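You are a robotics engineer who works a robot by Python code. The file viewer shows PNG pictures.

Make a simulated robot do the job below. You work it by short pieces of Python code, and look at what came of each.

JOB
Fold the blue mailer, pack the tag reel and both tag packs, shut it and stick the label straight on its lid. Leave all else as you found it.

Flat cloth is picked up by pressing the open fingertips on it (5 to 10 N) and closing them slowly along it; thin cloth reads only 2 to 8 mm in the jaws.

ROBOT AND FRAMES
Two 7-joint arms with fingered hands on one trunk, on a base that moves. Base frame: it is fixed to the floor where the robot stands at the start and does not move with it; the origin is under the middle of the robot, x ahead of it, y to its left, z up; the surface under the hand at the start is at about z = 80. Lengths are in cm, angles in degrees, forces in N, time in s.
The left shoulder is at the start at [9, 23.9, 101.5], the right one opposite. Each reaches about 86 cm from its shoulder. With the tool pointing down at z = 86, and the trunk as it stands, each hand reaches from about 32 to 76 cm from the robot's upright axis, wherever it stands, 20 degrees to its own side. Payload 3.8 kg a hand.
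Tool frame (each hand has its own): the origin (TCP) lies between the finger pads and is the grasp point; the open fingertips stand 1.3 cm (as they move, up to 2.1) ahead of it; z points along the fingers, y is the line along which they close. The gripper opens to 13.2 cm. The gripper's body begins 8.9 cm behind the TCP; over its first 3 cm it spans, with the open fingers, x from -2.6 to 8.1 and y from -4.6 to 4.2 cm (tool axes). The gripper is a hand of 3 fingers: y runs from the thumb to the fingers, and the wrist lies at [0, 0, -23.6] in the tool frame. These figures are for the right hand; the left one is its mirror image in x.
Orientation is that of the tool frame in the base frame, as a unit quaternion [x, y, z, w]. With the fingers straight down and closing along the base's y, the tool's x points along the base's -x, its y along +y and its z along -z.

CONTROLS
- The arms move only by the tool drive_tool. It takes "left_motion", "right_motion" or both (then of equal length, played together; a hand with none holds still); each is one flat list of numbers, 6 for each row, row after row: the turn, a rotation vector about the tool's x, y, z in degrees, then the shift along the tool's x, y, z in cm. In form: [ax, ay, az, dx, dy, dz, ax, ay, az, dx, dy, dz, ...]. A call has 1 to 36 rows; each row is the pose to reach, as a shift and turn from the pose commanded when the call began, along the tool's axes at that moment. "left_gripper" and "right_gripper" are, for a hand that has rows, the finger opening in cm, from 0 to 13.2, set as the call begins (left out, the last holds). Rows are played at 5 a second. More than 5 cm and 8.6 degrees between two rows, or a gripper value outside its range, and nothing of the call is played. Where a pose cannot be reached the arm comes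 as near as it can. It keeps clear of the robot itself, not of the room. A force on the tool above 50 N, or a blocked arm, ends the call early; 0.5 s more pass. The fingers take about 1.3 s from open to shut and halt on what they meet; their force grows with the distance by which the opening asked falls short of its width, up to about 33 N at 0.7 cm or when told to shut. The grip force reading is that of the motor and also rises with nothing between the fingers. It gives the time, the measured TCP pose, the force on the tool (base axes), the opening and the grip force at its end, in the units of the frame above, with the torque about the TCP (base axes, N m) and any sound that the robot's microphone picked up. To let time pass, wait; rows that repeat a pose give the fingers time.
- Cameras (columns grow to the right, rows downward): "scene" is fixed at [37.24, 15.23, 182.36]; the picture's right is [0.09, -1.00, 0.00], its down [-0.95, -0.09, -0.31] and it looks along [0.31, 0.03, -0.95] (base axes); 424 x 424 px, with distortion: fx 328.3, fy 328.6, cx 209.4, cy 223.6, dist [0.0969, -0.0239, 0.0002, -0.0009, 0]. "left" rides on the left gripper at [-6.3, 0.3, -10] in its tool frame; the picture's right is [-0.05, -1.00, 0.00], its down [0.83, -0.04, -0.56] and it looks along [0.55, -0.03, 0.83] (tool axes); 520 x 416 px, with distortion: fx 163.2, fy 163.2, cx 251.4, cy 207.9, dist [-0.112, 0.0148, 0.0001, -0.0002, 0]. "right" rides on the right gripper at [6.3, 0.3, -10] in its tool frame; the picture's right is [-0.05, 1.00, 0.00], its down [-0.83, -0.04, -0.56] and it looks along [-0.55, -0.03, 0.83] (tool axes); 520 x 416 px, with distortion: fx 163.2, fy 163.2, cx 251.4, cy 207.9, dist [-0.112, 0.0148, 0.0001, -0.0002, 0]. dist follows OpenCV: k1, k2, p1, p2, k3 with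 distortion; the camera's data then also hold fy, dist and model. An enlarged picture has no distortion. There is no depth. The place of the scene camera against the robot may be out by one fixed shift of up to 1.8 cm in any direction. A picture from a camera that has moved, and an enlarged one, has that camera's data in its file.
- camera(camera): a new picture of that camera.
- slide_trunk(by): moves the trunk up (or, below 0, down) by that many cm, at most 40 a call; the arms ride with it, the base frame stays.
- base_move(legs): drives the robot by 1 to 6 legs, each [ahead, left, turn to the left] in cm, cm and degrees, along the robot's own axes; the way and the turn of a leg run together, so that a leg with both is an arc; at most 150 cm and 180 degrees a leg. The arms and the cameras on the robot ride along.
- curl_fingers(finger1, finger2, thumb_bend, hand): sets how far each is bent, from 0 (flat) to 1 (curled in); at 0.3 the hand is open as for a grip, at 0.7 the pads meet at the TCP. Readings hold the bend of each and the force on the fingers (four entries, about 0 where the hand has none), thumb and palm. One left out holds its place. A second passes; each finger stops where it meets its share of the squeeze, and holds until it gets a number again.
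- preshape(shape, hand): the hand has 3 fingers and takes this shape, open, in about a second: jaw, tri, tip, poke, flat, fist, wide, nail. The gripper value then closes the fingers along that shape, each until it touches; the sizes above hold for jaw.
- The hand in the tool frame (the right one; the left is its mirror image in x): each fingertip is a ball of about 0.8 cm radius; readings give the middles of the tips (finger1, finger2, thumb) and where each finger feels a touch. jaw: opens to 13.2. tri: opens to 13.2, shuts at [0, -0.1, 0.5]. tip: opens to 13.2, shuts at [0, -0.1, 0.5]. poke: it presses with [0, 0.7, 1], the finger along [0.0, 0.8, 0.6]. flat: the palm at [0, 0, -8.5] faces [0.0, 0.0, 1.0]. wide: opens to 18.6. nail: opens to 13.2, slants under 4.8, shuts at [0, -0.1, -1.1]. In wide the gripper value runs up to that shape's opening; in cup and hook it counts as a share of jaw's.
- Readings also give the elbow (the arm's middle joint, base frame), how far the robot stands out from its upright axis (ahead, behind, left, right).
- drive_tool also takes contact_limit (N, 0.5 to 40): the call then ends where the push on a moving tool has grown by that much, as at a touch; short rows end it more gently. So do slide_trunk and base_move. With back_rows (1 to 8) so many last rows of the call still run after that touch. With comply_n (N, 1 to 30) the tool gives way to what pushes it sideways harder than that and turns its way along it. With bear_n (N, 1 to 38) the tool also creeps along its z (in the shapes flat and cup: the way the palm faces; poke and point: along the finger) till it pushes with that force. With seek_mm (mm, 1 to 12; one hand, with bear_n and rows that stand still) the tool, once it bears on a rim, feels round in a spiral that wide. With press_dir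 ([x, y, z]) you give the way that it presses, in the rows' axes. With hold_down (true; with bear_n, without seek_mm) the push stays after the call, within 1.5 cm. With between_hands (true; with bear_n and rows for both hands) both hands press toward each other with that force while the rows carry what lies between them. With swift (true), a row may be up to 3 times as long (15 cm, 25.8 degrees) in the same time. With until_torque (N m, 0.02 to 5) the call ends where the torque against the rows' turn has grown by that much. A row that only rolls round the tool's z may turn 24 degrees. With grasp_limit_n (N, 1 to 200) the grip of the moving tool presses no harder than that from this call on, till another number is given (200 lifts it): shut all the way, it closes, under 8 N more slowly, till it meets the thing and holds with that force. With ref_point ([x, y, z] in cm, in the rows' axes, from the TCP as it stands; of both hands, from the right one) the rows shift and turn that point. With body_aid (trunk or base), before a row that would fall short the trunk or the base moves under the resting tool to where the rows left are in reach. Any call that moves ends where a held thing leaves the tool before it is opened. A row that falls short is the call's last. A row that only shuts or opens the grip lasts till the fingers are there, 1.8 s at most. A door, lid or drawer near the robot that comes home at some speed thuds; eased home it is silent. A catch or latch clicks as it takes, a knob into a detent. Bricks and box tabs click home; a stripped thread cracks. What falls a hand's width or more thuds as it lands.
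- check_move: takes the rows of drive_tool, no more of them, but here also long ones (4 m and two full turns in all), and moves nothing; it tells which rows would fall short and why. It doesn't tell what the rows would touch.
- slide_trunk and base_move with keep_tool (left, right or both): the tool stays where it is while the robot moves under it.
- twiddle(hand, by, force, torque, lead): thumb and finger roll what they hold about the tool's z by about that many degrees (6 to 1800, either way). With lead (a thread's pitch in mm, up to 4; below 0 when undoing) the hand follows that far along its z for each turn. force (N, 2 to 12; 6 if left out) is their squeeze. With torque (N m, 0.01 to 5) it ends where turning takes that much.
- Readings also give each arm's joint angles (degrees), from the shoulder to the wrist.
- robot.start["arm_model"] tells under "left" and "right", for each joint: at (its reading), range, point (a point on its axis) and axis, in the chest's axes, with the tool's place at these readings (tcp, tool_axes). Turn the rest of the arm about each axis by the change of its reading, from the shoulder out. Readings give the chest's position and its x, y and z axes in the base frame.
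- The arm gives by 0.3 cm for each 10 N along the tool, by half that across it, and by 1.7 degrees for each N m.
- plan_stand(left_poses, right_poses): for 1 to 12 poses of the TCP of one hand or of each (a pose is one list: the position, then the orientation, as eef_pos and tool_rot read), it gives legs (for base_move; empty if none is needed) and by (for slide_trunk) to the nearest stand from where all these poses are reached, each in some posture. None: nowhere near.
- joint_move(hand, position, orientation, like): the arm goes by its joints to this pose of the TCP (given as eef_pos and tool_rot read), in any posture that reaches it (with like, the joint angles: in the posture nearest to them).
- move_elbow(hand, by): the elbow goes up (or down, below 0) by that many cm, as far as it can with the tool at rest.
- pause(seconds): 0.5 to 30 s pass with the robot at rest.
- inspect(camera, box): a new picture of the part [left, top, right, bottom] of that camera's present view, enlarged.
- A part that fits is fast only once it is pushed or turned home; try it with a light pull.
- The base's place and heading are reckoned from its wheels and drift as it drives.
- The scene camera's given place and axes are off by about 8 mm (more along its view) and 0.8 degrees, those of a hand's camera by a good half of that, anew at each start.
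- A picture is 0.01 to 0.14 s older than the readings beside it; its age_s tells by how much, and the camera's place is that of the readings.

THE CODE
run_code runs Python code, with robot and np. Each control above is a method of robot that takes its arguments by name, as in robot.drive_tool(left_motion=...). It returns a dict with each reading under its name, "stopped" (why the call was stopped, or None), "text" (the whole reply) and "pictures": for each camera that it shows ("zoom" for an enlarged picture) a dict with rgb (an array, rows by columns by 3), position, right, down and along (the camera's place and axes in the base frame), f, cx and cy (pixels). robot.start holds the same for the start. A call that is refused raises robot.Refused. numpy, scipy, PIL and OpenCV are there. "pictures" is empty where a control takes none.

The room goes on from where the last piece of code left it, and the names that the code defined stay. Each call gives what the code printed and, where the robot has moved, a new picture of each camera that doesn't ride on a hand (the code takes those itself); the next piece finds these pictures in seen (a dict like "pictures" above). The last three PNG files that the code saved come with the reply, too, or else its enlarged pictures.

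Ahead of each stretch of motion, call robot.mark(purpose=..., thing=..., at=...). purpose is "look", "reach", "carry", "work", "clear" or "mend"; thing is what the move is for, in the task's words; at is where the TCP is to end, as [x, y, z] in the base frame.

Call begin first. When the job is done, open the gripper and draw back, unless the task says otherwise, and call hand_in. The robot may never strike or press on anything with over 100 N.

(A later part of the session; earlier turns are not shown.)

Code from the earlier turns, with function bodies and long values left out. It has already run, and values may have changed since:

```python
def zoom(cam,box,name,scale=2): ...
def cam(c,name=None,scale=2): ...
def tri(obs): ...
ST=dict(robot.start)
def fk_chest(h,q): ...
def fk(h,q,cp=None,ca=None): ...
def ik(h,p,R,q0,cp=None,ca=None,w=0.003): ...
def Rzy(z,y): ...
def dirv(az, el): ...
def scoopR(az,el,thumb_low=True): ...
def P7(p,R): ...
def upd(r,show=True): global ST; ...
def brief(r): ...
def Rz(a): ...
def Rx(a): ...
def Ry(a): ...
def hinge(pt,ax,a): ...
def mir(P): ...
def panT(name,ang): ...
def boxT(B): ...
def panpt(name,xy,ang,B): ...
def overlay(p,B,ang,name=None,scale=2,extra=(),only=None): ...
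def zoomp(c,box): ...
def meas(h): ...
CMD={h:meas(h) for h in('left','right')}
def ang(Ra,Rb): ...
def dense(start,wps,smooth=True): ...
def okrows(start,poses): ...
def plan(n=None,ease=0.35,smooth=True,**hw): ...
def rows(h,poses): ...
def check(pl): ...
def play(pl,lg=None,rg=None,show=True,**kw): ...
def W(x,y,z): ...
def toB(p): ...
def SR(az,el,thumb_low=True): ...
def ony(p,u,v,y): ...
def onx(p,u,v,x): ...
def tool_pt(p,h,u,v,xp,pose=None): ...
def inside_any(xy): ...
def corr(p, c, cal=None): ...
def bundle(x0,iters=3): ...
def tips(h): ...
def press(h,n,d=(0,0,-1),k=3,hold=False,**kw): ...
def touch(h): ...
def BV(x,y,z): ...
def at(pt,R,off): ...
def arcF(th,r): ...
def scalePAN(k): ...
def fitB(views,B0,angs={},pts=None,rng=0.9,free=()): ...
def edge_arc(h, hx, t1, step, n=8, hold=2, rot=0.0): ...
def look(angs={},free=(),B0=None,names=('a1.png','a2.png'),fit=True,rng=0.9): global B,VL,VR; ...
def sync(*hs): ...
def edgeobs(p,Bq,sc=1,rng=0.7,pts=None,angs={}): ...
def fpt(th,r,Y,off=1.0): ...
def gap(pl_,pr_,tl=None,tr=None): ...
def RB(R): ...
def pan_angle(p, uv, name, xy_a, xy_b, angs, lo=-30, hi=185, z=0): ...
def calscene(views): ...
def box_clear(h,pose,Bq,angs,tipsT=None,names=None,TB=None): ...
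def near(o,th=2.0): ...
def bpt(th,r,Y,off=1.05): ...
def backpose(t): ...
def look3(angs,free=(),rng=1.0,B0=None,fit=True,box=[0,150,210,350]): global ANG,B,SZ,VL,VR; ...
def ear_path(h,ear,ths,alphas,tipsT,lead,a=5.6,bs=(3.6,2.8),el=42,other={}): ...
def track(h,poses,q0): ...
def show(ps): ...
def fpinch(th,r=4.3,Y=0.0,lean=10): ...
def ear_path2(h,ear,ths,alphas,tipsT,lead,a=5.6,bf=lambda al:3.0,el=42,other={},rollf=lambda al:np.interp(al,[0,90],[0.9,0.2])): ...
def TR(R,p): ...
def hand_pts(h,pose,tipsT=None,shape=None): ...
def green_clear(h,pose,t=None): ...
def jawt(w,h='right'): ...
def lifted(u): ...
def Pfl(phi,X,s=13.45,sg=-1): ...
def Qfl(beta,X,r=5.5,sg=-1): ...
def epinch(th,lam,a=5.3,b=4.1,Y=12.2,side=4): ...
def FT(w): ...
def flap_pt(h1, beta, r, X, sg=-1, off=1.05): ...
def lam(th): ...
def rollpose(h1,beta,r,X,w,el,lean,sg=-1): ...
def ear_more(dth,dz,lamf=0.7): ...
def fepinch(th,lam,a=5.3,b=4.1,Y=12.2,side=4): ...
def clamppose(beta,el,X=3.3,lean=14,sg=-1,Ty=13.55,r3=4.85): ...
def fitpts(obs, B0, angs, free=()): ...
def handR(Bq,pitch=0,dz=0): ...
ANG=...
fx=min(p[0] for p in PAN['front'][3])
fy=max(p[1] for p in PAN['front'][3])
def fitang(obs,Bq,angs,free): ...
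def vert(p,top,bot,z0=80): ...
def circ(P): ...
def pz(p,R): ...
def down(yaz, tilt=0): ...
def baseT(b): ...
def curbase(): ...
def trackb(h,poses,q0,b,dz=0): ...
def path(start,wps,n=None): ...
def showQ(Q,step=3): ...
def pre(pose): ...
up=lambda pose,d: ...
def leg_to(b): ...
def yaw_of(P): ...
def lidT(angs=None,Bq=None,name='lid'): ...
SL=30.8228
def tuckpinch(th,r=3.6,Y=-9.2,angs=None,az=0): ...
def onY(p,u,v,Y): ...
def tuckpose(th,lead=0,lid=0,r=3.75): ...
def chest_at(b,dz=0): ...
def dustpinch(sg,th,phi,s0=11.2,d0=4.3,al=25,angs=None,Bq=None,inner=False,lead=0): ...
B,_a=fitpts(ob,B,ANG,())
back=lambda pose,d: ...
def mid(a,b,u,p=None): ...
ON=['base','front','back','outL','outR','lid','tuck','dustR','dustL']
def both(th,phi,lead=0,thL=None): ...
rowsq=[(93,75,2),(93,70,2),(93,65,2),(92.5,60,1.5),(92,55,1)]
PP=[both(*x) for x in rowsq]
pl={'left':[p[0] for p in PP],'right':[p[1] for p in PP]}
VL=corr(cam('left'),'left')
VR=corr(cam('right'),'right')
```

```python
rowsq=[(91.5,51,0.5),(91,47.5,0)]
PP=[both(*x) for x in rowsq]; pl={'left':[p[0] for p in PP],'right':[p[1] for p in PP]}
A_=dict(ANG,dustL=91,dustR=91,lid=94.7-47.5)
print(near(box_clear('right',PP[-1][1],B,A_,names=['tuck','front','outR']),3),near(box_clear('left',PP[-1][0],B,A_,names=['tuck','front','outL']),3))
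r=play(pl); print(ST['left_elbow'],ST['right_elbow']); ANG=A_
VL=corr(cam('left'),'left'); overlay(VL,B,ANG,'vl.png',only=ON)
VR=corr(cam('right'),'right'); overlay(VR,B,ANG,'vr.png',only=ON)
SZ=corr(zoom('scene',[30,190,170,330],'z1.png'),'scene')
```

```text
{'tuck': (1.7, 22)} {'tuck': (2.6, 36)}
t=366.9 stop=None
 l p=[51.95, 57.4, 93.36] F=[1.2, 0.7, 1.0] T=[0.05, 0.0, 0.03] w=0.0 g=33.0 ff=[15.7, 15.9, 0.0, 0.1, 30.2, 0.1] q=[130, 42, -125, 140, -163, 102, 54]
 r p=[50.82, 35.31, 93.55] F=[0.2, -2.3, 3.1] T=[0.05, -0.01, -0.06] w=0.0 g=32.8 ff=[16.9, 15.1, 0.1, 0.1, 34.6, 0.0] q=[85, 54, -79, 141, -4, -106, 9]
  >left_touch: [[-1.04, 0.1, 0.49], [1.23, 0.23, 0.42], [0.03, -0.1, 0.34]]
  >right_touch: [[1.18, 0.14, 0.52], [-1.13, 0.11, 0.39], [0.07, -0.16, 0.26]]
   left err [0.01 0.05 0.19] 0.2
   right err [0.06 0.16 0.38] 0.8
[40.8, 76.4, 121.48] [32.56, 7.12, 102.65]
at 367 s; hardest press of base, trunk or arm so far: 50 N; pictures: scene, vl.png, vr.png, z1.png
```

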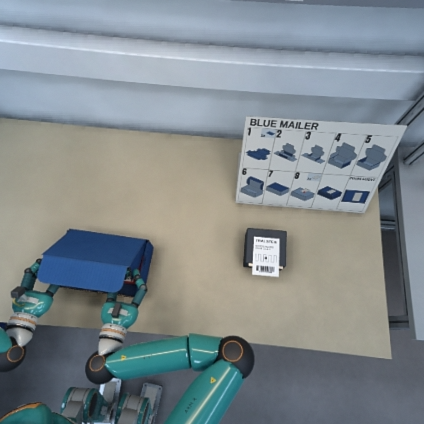

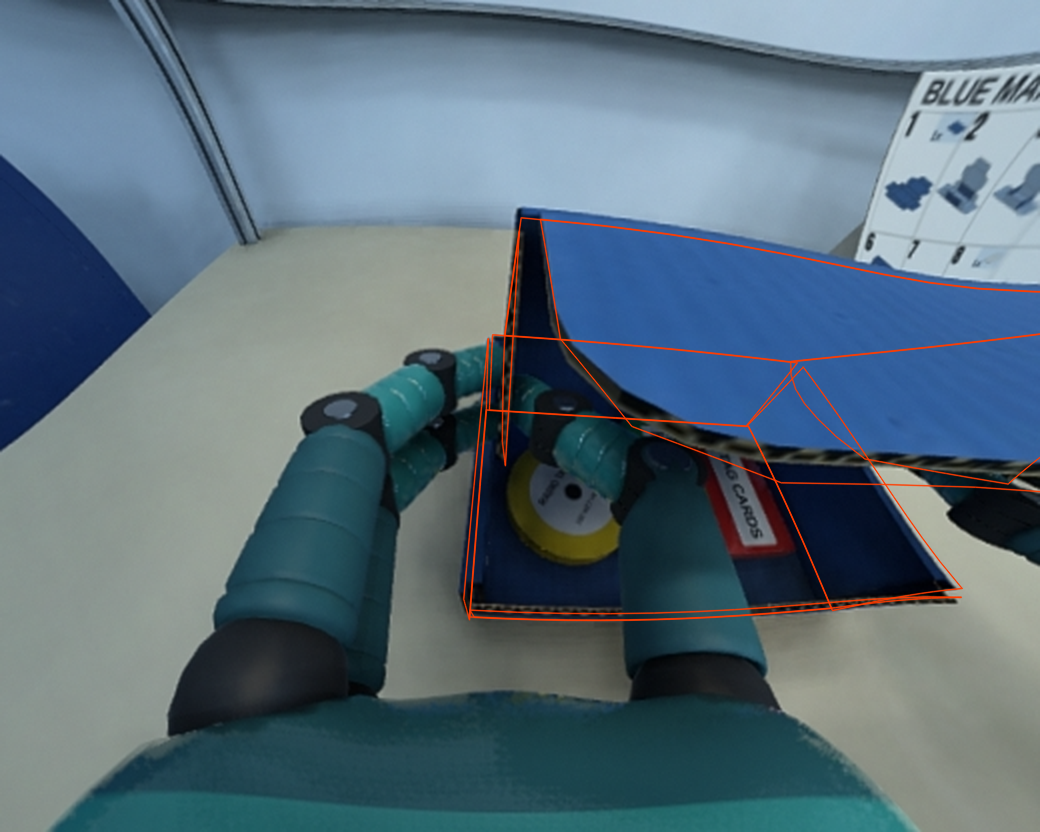

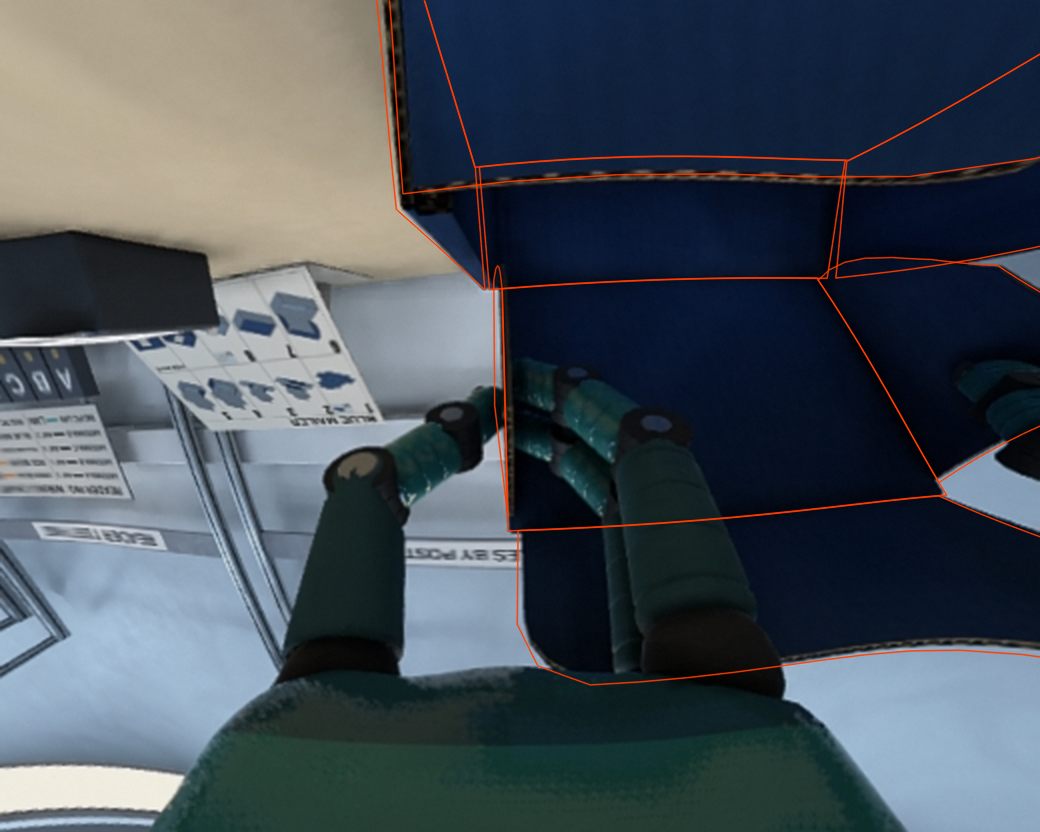

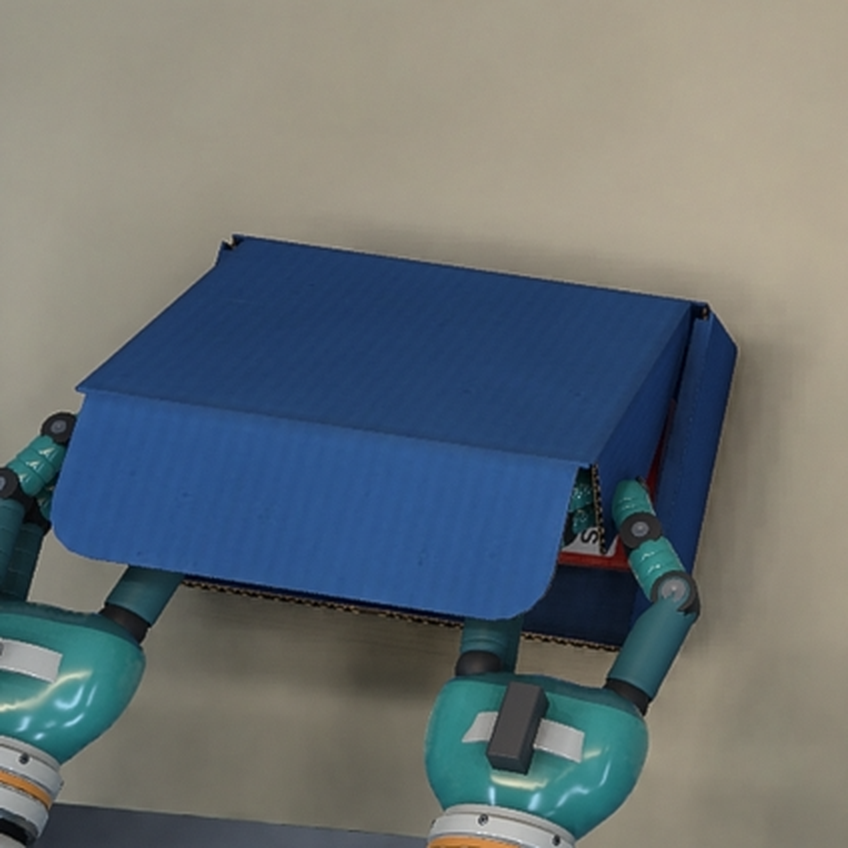

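```python
def lidang(phi,**kw): return dict(ANG,lid=180-ANG['back']-phi,**kw)
RLtop=RB(Rx(-28)@Ry(-3))@down(90+B[3]); print(RLtop.round(2))
def lidpose(phi,s=6.5,Y=1.5,g=0,R=None):
    T=lidT(lidang(phi)); c=(T@np.array([15.4114+s,Y,-(0.93+g),1.]))[:3]; return at(c,RLtop if R is None else R,[1.2,0.85,0.5])
WT=5.5
def tuckpush(th,phi,el,r=4.0,Y=0,g=0,az=12):
    T=lidT(lidang(phi,tuck=th),name='tuck'); c=(T@np.array([SL+r,Y,-(0.93+g),1.]))[:3]
    R=RB(Rx(az))@SR(0,el); return at(c,R,jawt(WT)[2])
cur=CMD['left']; b2=back(cur,1.6); b3=back(cur,4.0)
Rm=lambda u:mid(cur,(cur[0],RLtop),u)[1]
wl=[b2,(b3[0]+BV(0,0.7,0),RB(Rz(-3))@cur[1]),(W(-6.6,15.5,15.8),RB(Rz(-12))@Rm(0.15)),(W(-3,17,21),RB(Rz(-12))@Rm(0.5)),(W(3.5,10.5,20.5),Rm(0.88)),lidpose(48.5,g=2.0)]
pl=plan(ease=0.4,left=wl); check(pl)
A_=lidang(48.5,dustL=88,tuck=44)
for a in pl['left']: print(toB(a[0]),near(box_clear('left',a,B,A_,jawt(2.2,'left')),2),gap(a,meas('right'),jawt(2.2,'left'))[0])
showQ(trackb('left',pl['left'],ST['left_joint angles'],curbase()),4)
sq=[(44,40,68),(60,40,62),(80,40,54),(101,40,47),(101,30,45),(101,19,45)]
for t,p,e in sq:
    a=lidpose(p); b=tuckpush(t,p,e); A2=lidang(p,tuck=t)
    print(t,p,toB(b[0]),near(box_clear('right',b,B,A2,jawt(WT)),1.6),near(box_clear('left',a,B,A2,jawt(0,'left')),1),gap(a,b,jawt(0,'left'),jawt(WT)))
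showQ(trackb('right',[tuckpush(*x) for x in sq],[95,55,-60,125,60,-100,70],curbase()),1)
```

```text
[[-1.    0.05  0.03]
 [ 0.03  0.88 -0.47]
 [-0.05 -0.47 -0.88]]
check: 14 rows; left hand would fall short: row 1, 2, 3, 4, 5, 6, 7, 8, 9 (row 1: joint 4 at its end (1 is at the shoulder); short by 0.7 cm and 0.0 degrees; another posture of the arm reaches the last pose; with body_aid the robot looks for a place from which the rows are in reach)
left fingertips at the last pose, as now bent (base frame): [[62.9, 47.0, 94.9], [60.5, 47.2, 94.9], [61.7, 45.9, 95.7]]
[-5.41 11.3  13.74] {'dustL': (0.8, 12)} 10.4
[-6.46 12.58 14.52] {'dustL': (1.6, 24)} 12.9
[-6.55 14.4  15.14] {} 15.1
[-6.59 15.61 15.99] {} 16.8
[-5.96 16.24 17.77] {} 18.1
[-4.63 16.74 19.87] {} 19.6
[-3.09 16.99 20.99] {} 20.7
[-1.41 16.31 20.96] {} 20.5
[ 0.6  14.35 20.84] {} 19.3
[ 2.55 11.87 20.64] {} 17.8
[ 4.15  9.43 20.24] {} 16.6
[ 5.51  6.58 18.8 ] {} 14.6
[ 6.65  3.64 16.93] {'lid': (1.9, 12)} 12.6
[ 7.56  1.01 15.21] {'lid': (1.4, 12)} 11.3
0 [ 136   36 -131  144 -159  104   64] 0.63 [ 40.  72. 124.]
4 [ 161   76 -147  144 -157   42   32] 2.58 [ 27.  92. 132.]
8 [ 155   75 -129  114  -64   37  -41] 0.07 [ 29.  91. 131.]
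12 [ 135   52 -114   80  -39   50  -53] 0.02 [ 38.  80. 126.]
13 [ 132   46 -112   74  -37   52  -55] 0.02 [ 40.  78. 124.]
44 40 [-4.13 -0.36 19.76] {'tuck': (-0.2, 24)} {'lid': (-0.2, 12)} (3.3, 36, 4)
60 40 [-4.35 -0.43 18.94] {'tuck': (-0.2, 24)} {'lid': (-0.2, 12)} (3.9, 33, 0)
80 40 [-4.25 -0.51 17.97] {'tuck': (-0.2, 24)} {'lid': (-0.2, 12)} (4.0, 33, 0)
101 40 [-3.66 -0.58 17.08] {'tuck': (-0.2, 24)} {'lid': (-0.2, 12)} (3.7, 33, 0)
101 30 [-4.73 -0.6  14.53] {'lid': (1.4, 12), 'tuck': (-0.2, 24)} {'lid': (-0.2, 12)} (4.3, 30, 0)
101 19 [-5.25 -0.6  11.49] {'front': (0.6, 24), 'lid': (0.9, 12), 'tuck': (-0.2, 24)} {'lid': (-0.2, 12)} (4.2, 28, 0)
0 [102  44 -49 114  73 -99  88] 0.03 [ 37.  14. 110.]
1 [101  44 -51 120  66 -99  93] 0.01 [ 37.  14. 110.]
2 [  99   44  -54  126   56 -100   97] 0.02 [ 37.  14. 109.]
3 [  98   44  -59  129   46 -100  101] 0.02 [ 37.  14. 108.]
4 [  96   43  -63  132   40 -101  104] 0.01 [ 37.  14. 106.]
5 [  93   42  -66  132   35 -100  105] 0.01 [ 37.  14. 104.]
at 367 s; hardest press of base, trunk or arm so far: 50 N; pictures: scene
```

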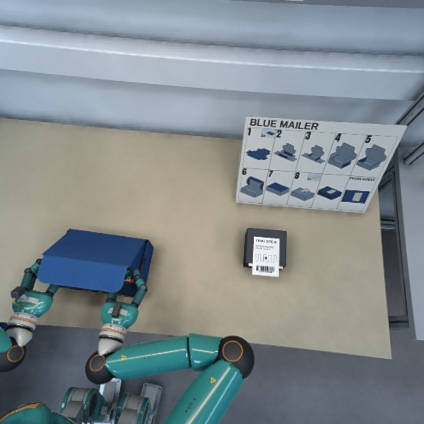

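```python
cur=CMD['left']
print([near(box_clear('left',(cur[0]+BV(-d,0,0),cur[1]),B,A_,jawt(2.4,'left')),1.5) for d in (0,2,4,7)])
robot.mark(purpose='clear',thing='left dust flap of the blue mailer',at=[float(v) for v in cur[0]+BV(-7,0,0)])
r=play({'left':[cur]},lg=2.4)
p0=meas('right')
r=upd(robot.base_move(legs=[[-7,0,0]],keep_tool='right')); sync(); print(curbase(),meas('right')[0]-p0[0],ang(meas('right')[1],p0[1]),ST['left_elbow'],ST['right_elbow'])
VL=corr(cam('left'),'left'); overlay(VL,B,A_,'vl.png',only=ON)
VR=corr(cam('right'),'right'); overlay(VR,B,A_,'vr.png',only=ON)
```

```text
[{'dustL': (0.6, 12)}, {'dustL': (0.7, 0)}, {'dustL': (1.4, 0)}, {}]
t=368.6 stop=None
 l p=[51.95, 57.35, 93.31] F=[-0.6, 0.9, -0.2] T=[-0.01, -0.02, 0.0] w=2.47 g=0.1 ff=[0.1, 0.1, 0.0, 0.0, 0.0, 0.0] q=[129, 42, -125, 140, -163, 102, 54]
 r p=[50.75, 35.14, 93.32] F=[0.2, -2.1, 3.1] T=[0.02, 0.03, 0.01] w=0.0 g=32.3 ff=[16.4, 16.3, 0.0, 0.0, 34.3, 0.0] q=[85, 54, -80, 141, -5, -106, 9]
  >right_touch: [[1.22, 0.27, 0.47], [-1.17, 0.12, 0.39], [0.01, -0.21, 0.37]]
   left err [0.01 0.   0.14] 0.4
t=370.5 stop=None
 l p=[44.99, 57.76, 93.22] F=[0.3, 0.2, 0.0] T=[-0.03, 0.01, 0.0] w=2.47 g=0.1 ff=[0.0, 0.0, 0.1, 0.1, 0.0, 0.1] q=[129, 42, -125, 140, -163, 102, 54]
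 r p=[50.74, 35.18, 93.15] F=[-2.7, 0.0, 2.2] T=[-0.01, 0.0, 0.05] w=0.0 g=32.7 ff=[15.7, 17.6, 0.0, 0.0, 33.7, 0.0] q=[86, 55, -76, 129, -1, -92, 7]
  >right_touch: [[1.23, 0.11, 0.45], [-1.21, 0.09, 0.44], [0.04, -0.22, 0.32]]
[-6.16 50.06 -3.6 ] [-0.01  0.04 -0.17] 0.16205743335987266 [33.76, 76.92, 121.72] [25.69, 7.08, 103.69]
at 370 s; hardest press of base, trunk or arm so far: 50 N; pictures: scene, vl.png, vr.png
```

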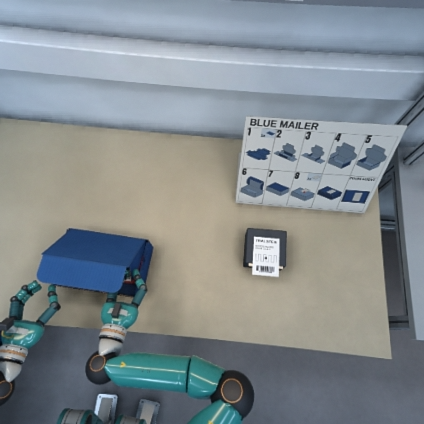

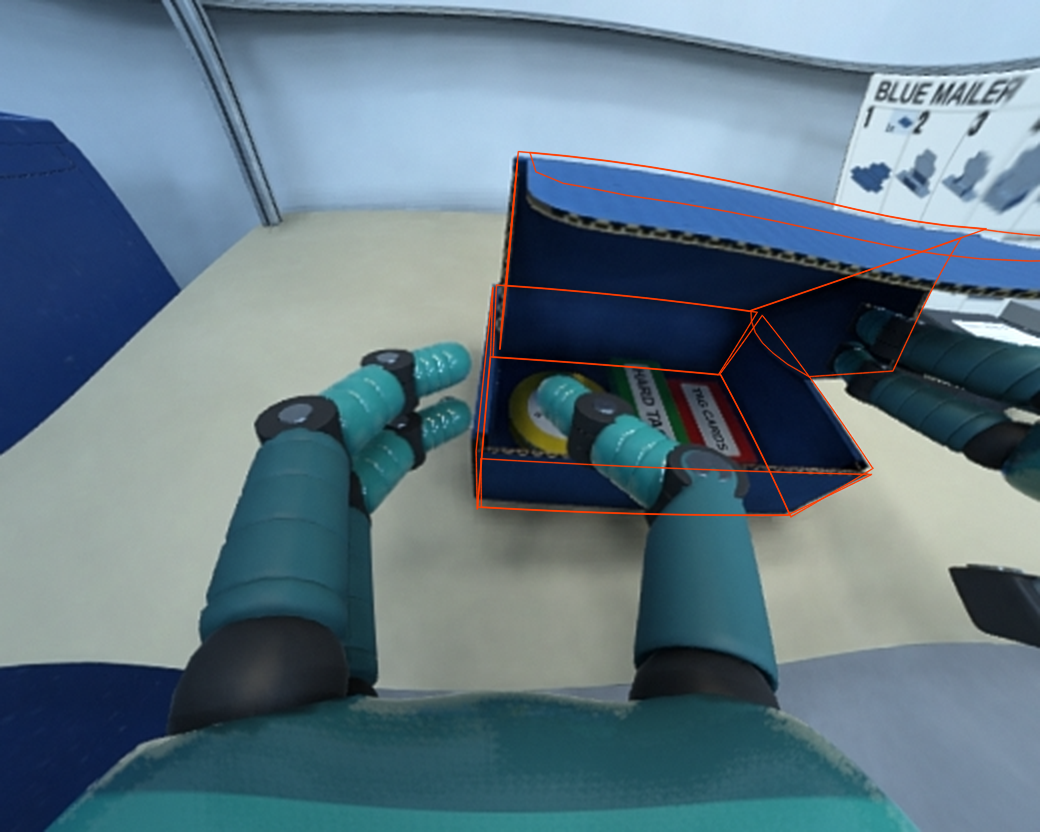

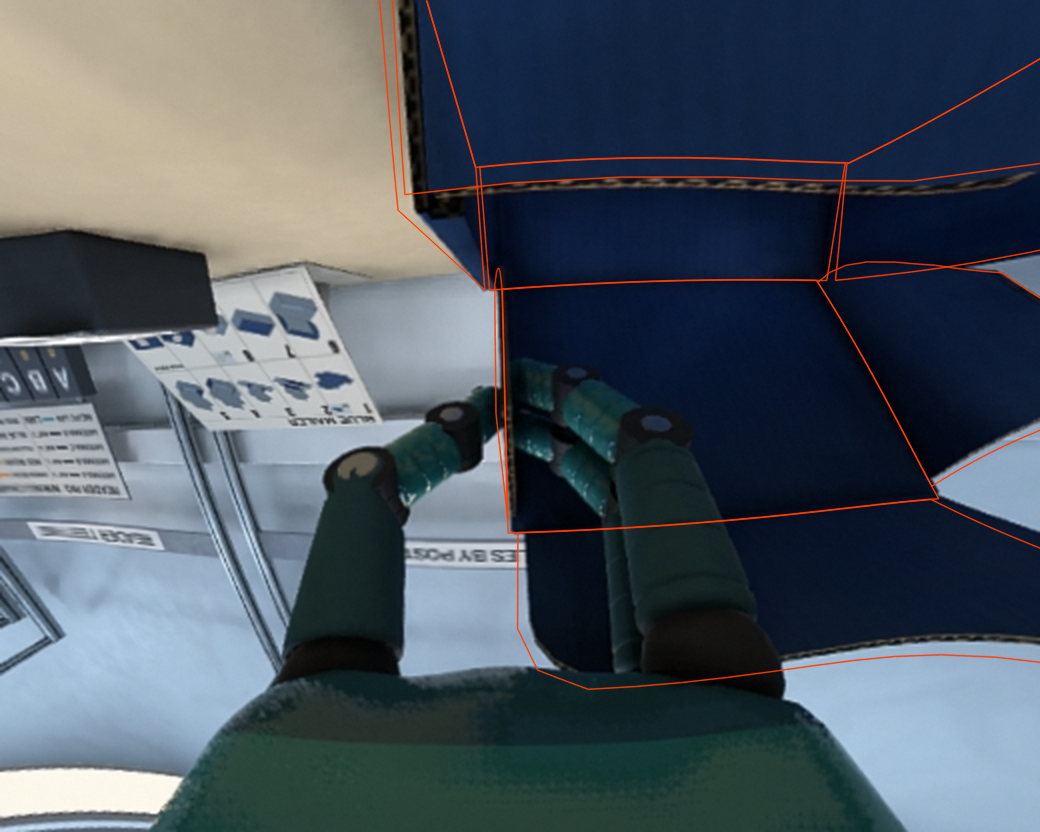

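```python
ZL=corr(zoom('left',[225,65,485,273],'z1.png'),'left')
ob=[(VL,474,500,'front',(-7.88,12.05,-0.12)),(VL,789,514,'front',(-7.88,-12.05,-0.12)),(VL,863,470,'front',(fx,-fy)),(VL,516,157,'lid',(30.82,11.19,-0.1)),(VL,560,222,'tuck',(37.65,8.73)),(VR,416,213,'front',(fx,-fy,-0.1)),(VR,523,535,'lid',(30.82,-10.74)),(VR,936,495,'lid',(30.82,11.19))]
Bq,Aq=fitpts(ob,B,A_,('lid','tuck'))
overlay(VL,Bq,Aq,'vl.png',only=ON); SZ=corr(zoom('scene',[30,190,170,330],'z2.png'),'scene'); overlay(SZ,Bq,Aq,'z2.png',only=ON)
```

```text
ptfit [54.24 46.28 80.25 -4.21] {'lid': 47.4, 'tuck': 48.3} [0.14 0.43 0.23 0.23 0.99 0.4  0.23 0.21]
at 370 s; hardest press of base, trunk or arm so far: 50 N; pictures: z1.png, vl.png, z2.png
```

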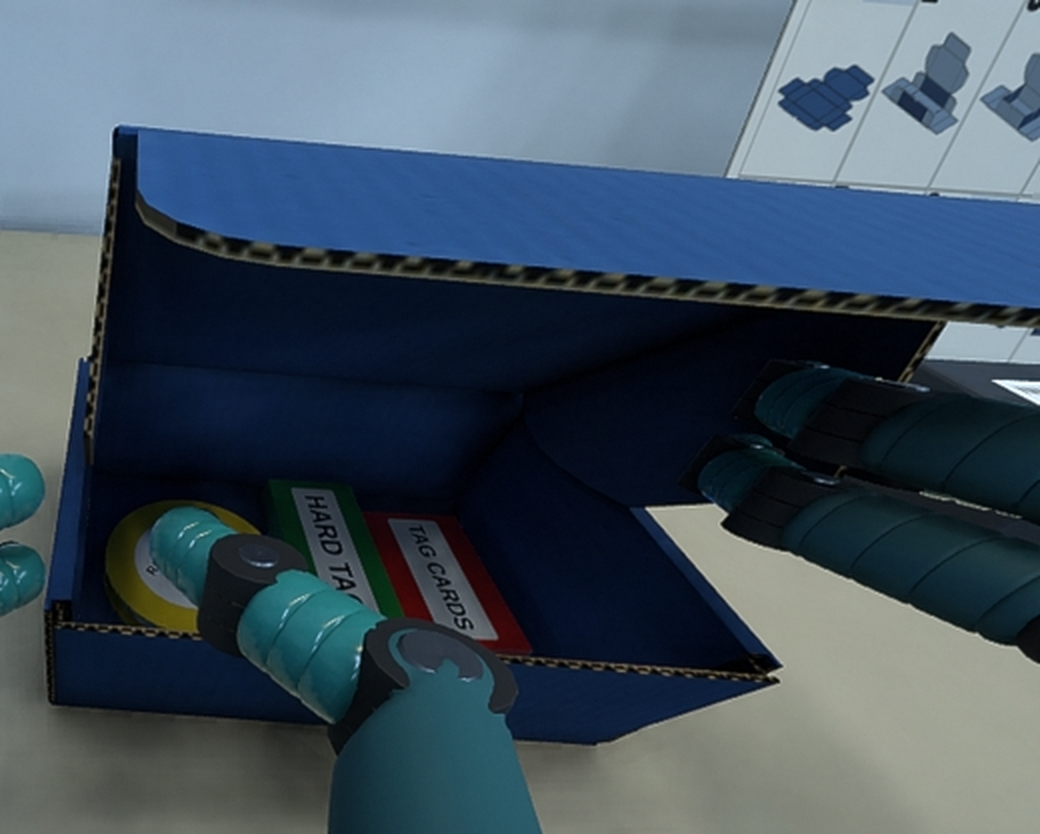

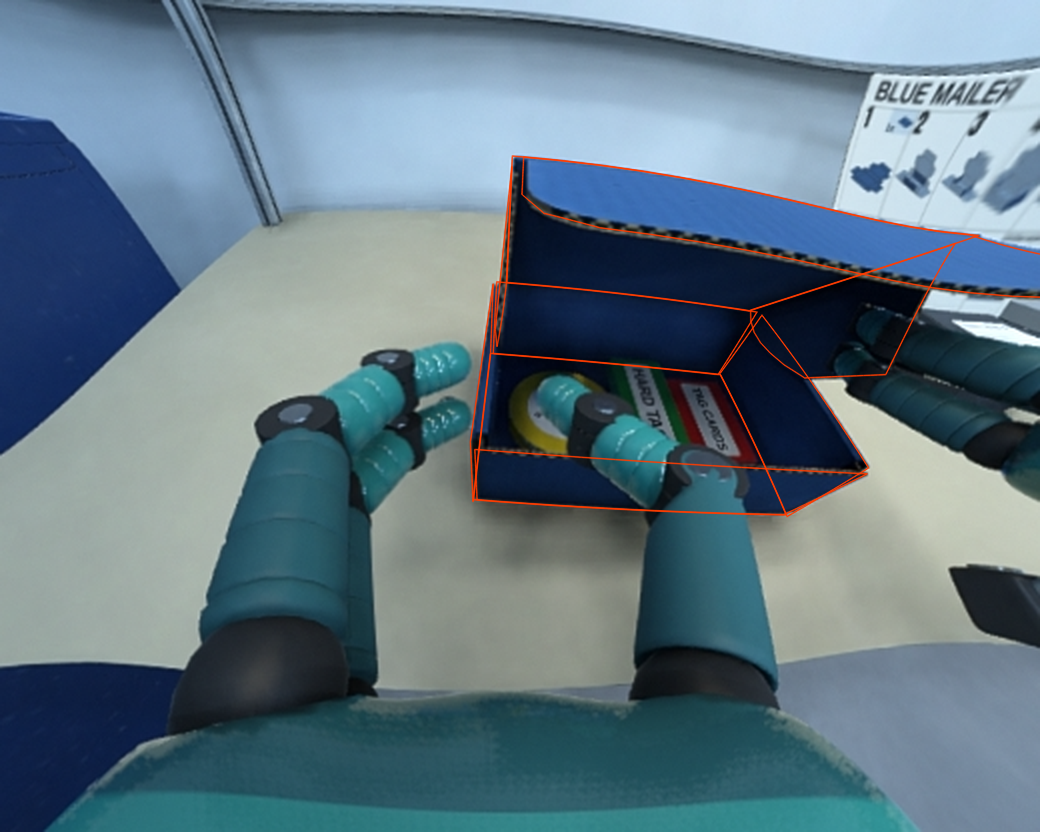

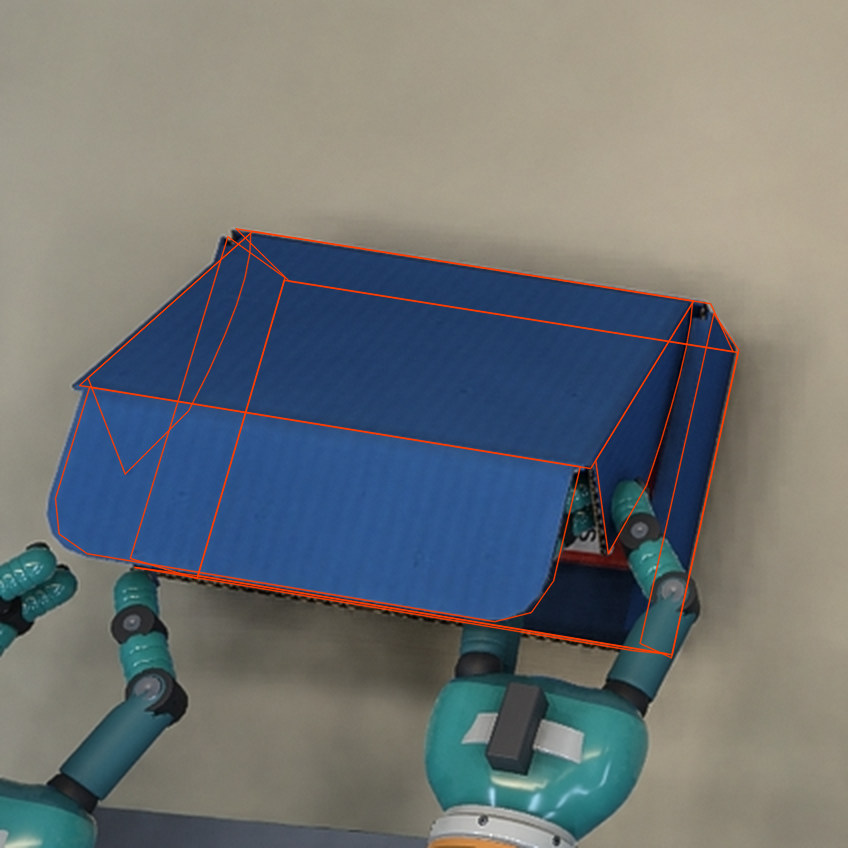

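```python
B=Bq; ANG=dict(Aq); PH=180-ANG['back']-ANG['lid']; print(PH)
RLtop=RB(Rx(-28)@Ry(-11))@down(90+B[3])
def lidpose(phi,s=6.0,Y=1.8,g=0,R=None):
    T=lidT(lidang(phi)); c=(T@np.array([15.4114+s,Y,-(0.93+g),1.]))[:3]; return at(c,RLtop if R is None else R,[1.2,1.15,0.5])
cur=CMD['left']; Rm=lambda u:mid(cur,(cur[0],RLtop),u)[1]
wl=[(W(-8.0,15.3,15.0),RB(Rz(4))@Rm(0.15)),(W(-4,16.5,19.5),Rm(0.45)),(W(3.0,11.5,19.5),Rm(0.85)),lidpose(PH,g=1.2)]
pl=plan(ease=0.4,left=wl); check(pl)
for a in pl['left']: print(toB(a[0]),near(box_clear('left',a,B,ANG,jawt(0.6,'left')),2),gap(a,meas('right'),jawt(0.6,'left'))[0])
showQ(trackb('left',pl['left'],ST['left_joint angles'],curbase()),4)
for t,p,e in sq:
    a=lidpose(p); b=tuckpush(t,p,e); A2=lidang(p,tuck=t)
    print(t,p,gap(a,b,jawt(0.6,'left'),jawt(WT)))
```

```text
47.272997563416716
check: 12 rows; every row is in reach
left fingertips at the last pose, as now bent (base frame): [[62.8, 48.4, 93.7], [60.5, 48.4, 93.3], [61.4, 44.8, 95.5]]
[-9.09 13.46 13.91] {} 13.1
[-7.91 15.34 15.09] {} 15.2
[-6.66 15.9  16.79] {'tuck': (1.3, 30)} 17.3
[-5.39 16.3  18.65] {} 18.6
[-3.91 16.5  19.5 ] {} 19.6
[-1.93 15.92 19.5 ] {} 19.7
[ 0.3  14.36 19.5 ] {'lid': (1.9, 24), 'dustL': (1.9, 24)} 19.2
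[ 2.33 12.33 19.5 ] {'lid': (1.7, 12), 'dustL': (1.7, 12)} 18.6
[ 3.9  10.06 19.2 ] {'lid': (1.9, 12)} 17.7
[ 5.22  7.07 17.83] {'lid': (1.9, 12)} 15.6
[ 6.29  3.92 16.09] {'lid': (1.5, 12)} 13.4
[ 7.07  1.12 14.53] {'lid': (1.0, 12)} 11.6
0 [ 133   51 -127  142 -162   93   52] 0.03 [ 32.  81. 124.]
4 [ 152   75 -130  127 -126   40   15] 0.08 [ 23.  92. 130.]
8 [ 132   61 -107   84  -57   48  -48] 0.04 [ 30.  86. 125.]
11 [ 123   42 -101   60  -49   54  -55] 0.03 [ 34.  76. 119.]
44 40 (2.4, 36, 4)
60 40 (3.0, 36, 4)
80 40 (3.4, 33, 0)
101 40 (3.2, 33, 0)
101 30 (4.1, 32, 0)
101 19 (4.3, 29, 0)
at 370 s; hardest press of base, trunk or arm so far: 50 N; pictures: scene
```

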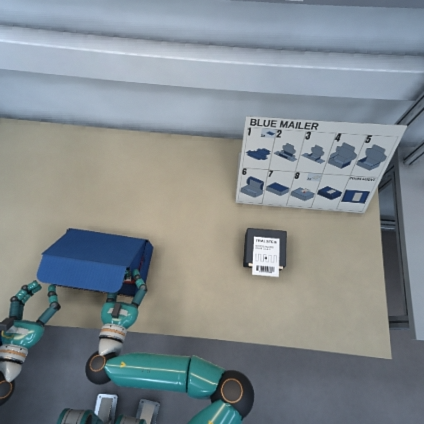

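```python
wl=[(W(-8.0,16,15.0),RB(Rz(4))@Rm(0.15)),(W(-4,17.2,20),Rm(0.45)),(W(3.2,11.5,20.2),Rm(0.85)),lidpose(PH,g=1.6),lidpose(PH,g=0.05)]
pl=plan(ease=0.6,left=wl); pl=plan(n=len(pl['left'])+1,ease=0.6,left=wl); check(pl)
robot.mark(purpose='reach',thing='lid of the blue mailer',at=[float(v) for v in wl[-1][0]])
r=play(pl,lg=0.6); print(ST['left_fingertips'],ST['left_elbow'])
VL=corr(cam('left'),'left'); overlay(VL,B,ANG,'vl.png',only=ON)
T=lidT(); print([ (np.linalg.inv(T)@np.r_[meas('left')[0]+meas('left')[1]@np.array(t),1])[:3]-[15.41,0,0] for t in ST['left_fingertips']])
```

```text
check: 14 rows; every row is in reach
left fingertips at the last pose, as now bent (base frame): [[62.0, 48.5, 92.9], [59.6, 48.4, 92.5], [60.5, 44.9, 94.7]]
t=373.7 stop=None
 l p=[60.59, 46.96, 94.13] F=[0.5, 0.1, 0.1] T=[0.0, 0.0, 0.02] w=0.47 g=0.1 ff=[0.0, 0.1, 0.0, 0.0, 0.0, 0.0] q=[124, 43, -102, 64, -49, 52, -54]
 r p=[50.91, 35.28, 93.25] F=[-0.4, -0.2, 2.5] T=[-0.02, -0.01, 0.08] w=0.0 g=33.0 ff=[15.5, 17.2, 0.0, 0.0, 33.1, 0.0] q=[86, 55, -76, 129, -1, -92, 7]
  >right_touch: [[1.12, 0.12, 0.51], [-1.18, 0.12, 0.48], [-0.04, -0.19, 0.39]]
   left err [0.06 0.02 0.13] 0.3
[[-1.26, 0.98, 0.49], [1.15, 1.07, 0.49], [-0.01, -1.14, 0.44]] [34.31, 76.86, 119.84]
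[array([ 4.79,  1.9 , -3.22]), array([ 6.06,  1.75, -1.18]), array([ 6.24, -0.06, -2.88])]
at 374 s; hardest press of base, trunk or arm so far: 50 N; pictures: scene, vl.png
```

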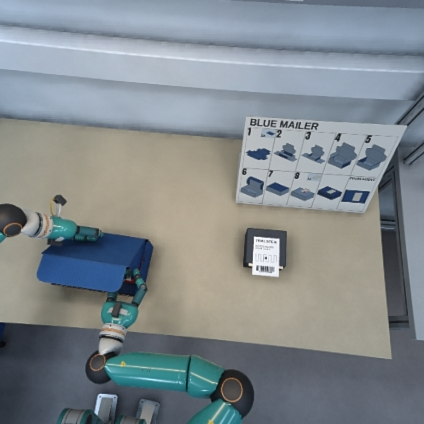

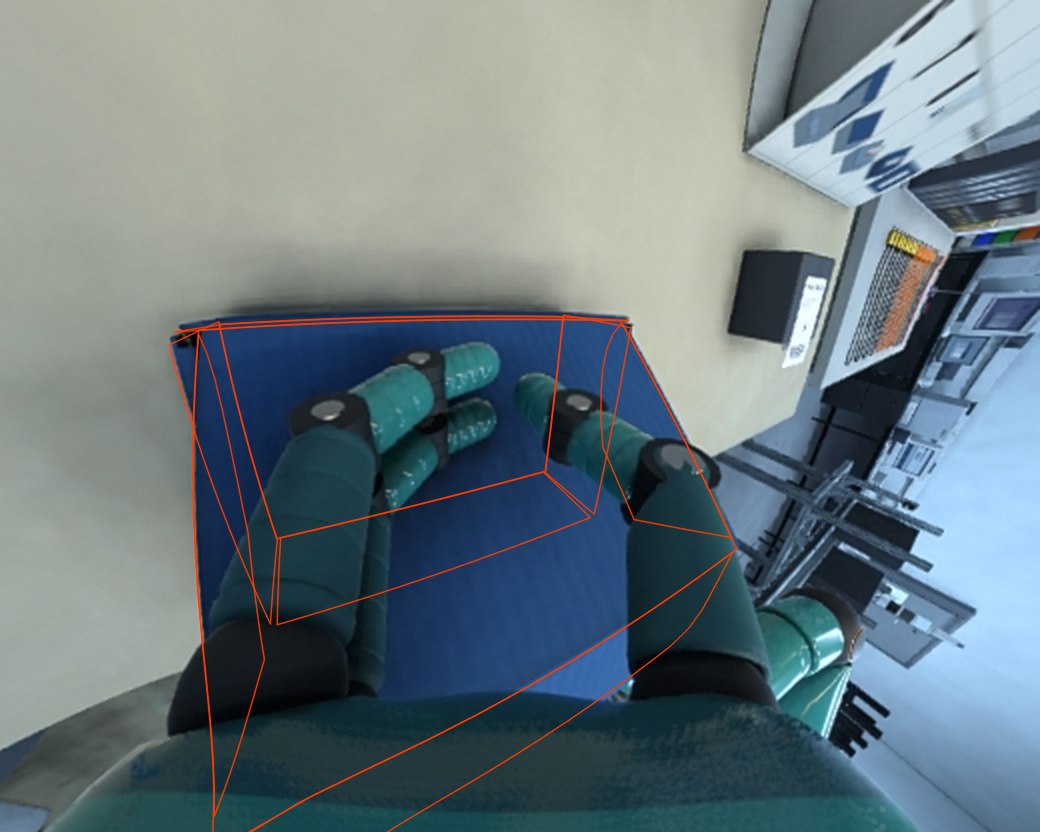

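```python
cur=CMD['right']; tp=tuckpush(48,PH,68,g=0.3); tph=tuckpush(48,PH,66,g=2.5)
print(toB(cur[0]),toB(tp[0]),ang(cur[1],tp[1]))
Rm=lambda u:mid(cur,tp,u)[1]
wr=[(cur[0]+BV(-4,0,0),RB(Rz(-3))@cur[1]),(W(-10.3,-10.6,13.6),RB(Rz(-10))@Rm(0.06)),(W(-12.6,-9,17.5),RB(Rz(-12))@Rm(0.3)),(W(-11,-5.5,23),RB(Rz(-5))@Rm(0.62)),(W(-6.5,-1.5,24.6),Rm(0.9)),tph]
P=[cur]+plan(ease=0.4,right=wr)['right']; pl={'right':P}; check(pl)
for i,a in enumerate(P):
    w=2.6 if i<9 else WT
    print(i,toB(a[0]),near(box_clear('right',a,B,ANG,jawt(w)),2),gap(meas('left'),a,None,jawt(w))[0])
showQ(trackb('right',P,ST['right_joint angles'],curbase()),2)
```

```text
[ -2.68 -11.32  12.9 ] [-2.74 -0.36 21.71] 108.34047889746206
check: 18 rows; every row is in reach
right fingertips at the last pose, as now bent (base frame): [[52.4, 47.3, 104.3], [52.2, 45.0, 103.8], [51.0, 46.3, 103.7]]
0 [ -2.68 -11.32  12.9 ] {'tuck': (1.3, 22), 'dustR': (1.0, 0)} 10.3
1 [ -5.52 -11.36  12.9 ] {'dustR': (1.1, 12)} 12.2
2 [ -7.86 -11.2   12.97] {} 13.9
3 [ -9.78 -10.79  13.38] {} 15.0
4 [-10.84 -10.36  13.98] {} 15.4
5 [-11.69  -9.98  14.93] {'tuck': (1.8, 13)} 15.7
6 [-12.32  -9.56  16.15] {'tuck': (1.2, 12)} 15.8
7 [-12.6   -9.03  17.45] {'tuck': (0.9, 12)} 15.7
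8 [-12.5   -8.29  18.92] {'tuck': (1.2, 12)} 14.9
9 [-12.12  -7.39  20.58] {'tuck': (1.6, 0)} 13.2
10 [-11.57  -6.42  22.08] {} 12.0
11 [-10.95  -5.43  23.05] {} 10.9
12 [-10.14  -4.35  23.69] {} 9.6
13 [-9.05 -3.23 24.19] {} 8.1
14 [-7.77 -2.23 24.51] {} 6.5
15 [-6.39 -1.45 24.6 ] {} 5.0
16 [-4.64 -0.85 24.38] {} 3.3
17 [-2.83 -0.38 24.01] {} 1.7
0 [ 86  55 -76 129  -1 -92   7] 0.0 [ 26.   7. 104.]
2 [  85   50  -77  136   -3 -109    9] 0.02 [ 26.   9. 102.]
4 [  56   21  -45  135  -31 -115  -28] 0.14 [19. 20. 85.]
6 [  51   -2  -32  133  -47 -115  -41] 0.04 [15. 31. 82.]
8 [  56  -21  -20  129  -57 -115  -46] 0.03 [14. 41. 86.]
10 [  63  -23  -11  124  -51 -115  -34] 4.37 [16. 42. 88.]
12 [  71  -23   -1  116  -42 -115  -19] 7.42 [19. 43. 91.]
14 [  83  -23   12  102  -34 -115   -6] 8.24 [22. 44. 95.]
16 [  97  -23   29   88  -33 -115    1] 6.25 [ 24.  45. 101.]
17 [ 100  -23   35   85  -34 -115    4] 4.54 [ 25.  45. 102.]
at 374 s; hardest press of base, trunk or arm so far: 50 N; pictures: scene
```

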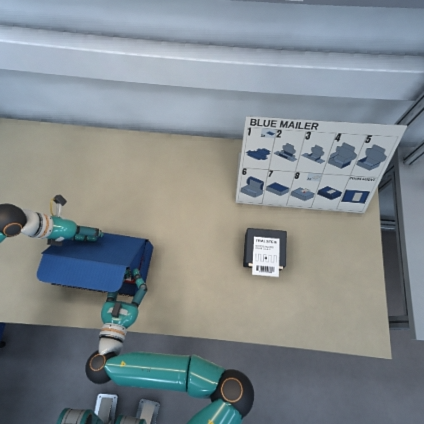

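```python
tp=tuckpush(48,PH,64,g=0.3,az=18); tph=tuckpush(48,PH,62,g=2.0,az=18)
Rm=lambda u:mid(cur,tp,u)[1]
wr=[(cur[0]+BV(-3.6,0,-0.2),cur[1]),(W(-8.2,-13.6,12.9),RB(Rz(6))@Rm(0.04)),(W(-8.4,-17.6,15),RB(Rz(8))@Rm(0.2)),(W(-7.5,-17,21.5),RB(Rz(6))@Rm(0.5)),(W(-6,-9,25),Rm(0.82)),tph]
P=[cur]+plan(ease=0.4,right=wr)['right']; pl={'right':P}; check(pl)
for i,a in enumerate(P):
    w=2.6
    print(i,toB(a[0]),near(box_clear('right',a,B,ANG,jawt(w)),2),gap(meas('left'),a,None,jawt(w))[0])
showQ(trackb('right',P,ST['right_joint angles'],curbase()),2)
print(gap(meas('left'),tph,None,jawt(WT)),gap(meas('left'),tp,None,jawt(WT)))
```

```text
check: 19 rows; every row is in reach
right fingertips at the last pose, as now bent (base frame): [[52.2, 47.1, 104.2], [52.1, 44.8, 103.4], [50.9, 46.1, 103.4]]
0 [ -2.68 -11.32  12.9 ] {'tuck': (1.3, 22), 'dustR': (1.0, 0)} 10.3
1 [ -5.41 -11.27  12.71] {'dustR': (1.2, 12)} 12.2
2 [ -7.83 -12.74  12.8 ] {'dustR': (1.9, 12)} 14.9
3 [ -8.33 -14.93  13.22] {} 16.4
4 [ -8.4  -16.83  14.07] {} 17.5
5 [ -8.4  -17.6   15.13] {} 17.9
6 [ -8.32 -17.56  16.48] {} 17.6
7 [ -8.13 -17.45  18.12] {} 17.3
8 [ -7.86 -17.28  19.8 ] {} 16.8
9 [ -7.58 -17.07  21.2 ] {} 16.4
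10 [ -7.32 -16.59  22.23] {} 16.0
11 [ -7.09 -15.42  23.22] {} 15.1
12 [ -6.84 -13.74  24.07] {} 14.0
13 [ -6.55 -11.79  24.67] {} 12.8
14 [-6.17 -9.78 24.97] {} 11.5
15 [-5.64 -7.74 24.94] {} 9.9
16 [-4.78 -5.32 24.63] {} 7.5
17 [-3.83 -2.86 24.17] {} 5.0
18 [-2.96 -0.64 23.67] {} 2.9
0 [ 86  55 -76 129  -1 -92   7] 0.0 [ 26.   7. 104.]
2 [ 83  60 -77 140  -3 -95  10] 0.01 [ 24.   5. 104.]
4 [ 76  70 -64 144   9 -87  14] 0.42 [ 19.   1. 105.]
6 [ 74  68 -48 144  26 -92  17] 0.02 [ 19.   1. 105.]
8 [ 79  65 -39 139  43 -98  25] 0.02 [ 21.   2. 106.]
10 [  83   61  -33  132   54 -103   34] 0.01 [ 23.   4. 107.]
12 [  89   54  -31  124   59 -109   46] 0.01 [ 26.   7. 107.]
14 [  92   46  -30  116   61 -112   58] 0.01 [ 29.  11. 107.]
16 [  93   40  -30  109   59 -109   66] 0.01 [ 30.  15. 106.]
18 [  94   33  -31  101   56 -105   72] 0.01 [ 31.  18. 105.]
(2.2, 36, 0) (2.2, 36, 0)
at 374 s; hardest press of base, trunk or arm so far: 50 N; pictures: scene
```

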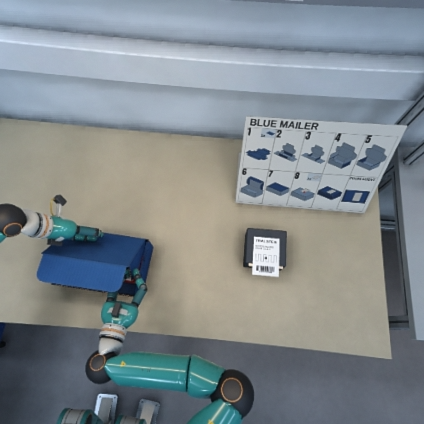

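```python
tph=tuckpush(48,PH,62,g=1.8,az=18,Y=-0.6); wr[-1]=tph
P=[cur]+plan(ease=0.4,right=wr)['right']
robot.mark(purpose='reach',thing='tuck flap of the blue mailer',at=[float(v) for v in tp[0]])
r=play({'right':P},rg=2.6); print(ST['right_elbow'])
VL=corr(cam('left'),'left'); overlay(VL,B,ANG,'vl.png',only=ON)
VR=corr(cam('right'),'right'); overlay(VR,B,ANG,'vr.png',only=ON)
SZ=corr(zoom('scene',[30,190,170,330],'z2.png'),'scene'); overlay(SZ,B,ANG,'z2.png',only=ON)
```

```text
t=379.1 stop=None
 l p=[60.6, 46.94, 94.14] F=[0.8, -1.4, 0.0] T=[0.02, -0.05, -0.01] w=0.48 g=0.2 ff=[0.1, 1.5, 0.0, 0.0, 0.0, 0.0] q=[124, 43, -102, 63, -49, 52, -54]
 r p=[51.51, 45.2, 103.79] F=[0.6, -0.1, 0.7] T=[-0.01, -0.03, 0.03] w=2.85 g=0.0 ff=[0.1, 0.0, 0.0, 0.1, 0.0, 0.0] q=[99, 41, -40, 102, 64, -97, 77]
  >left_touch: [-, [1.75, 1.72, 1.06], -]
   right err [ 0.31 -0.06  0.07] 0.2
[30.73, 15.49, 108.99]
at 379 s; hardest press of base, trunk or arm so far: 50 N; pictures: scene, vl.png, vr.png, z2.png
```

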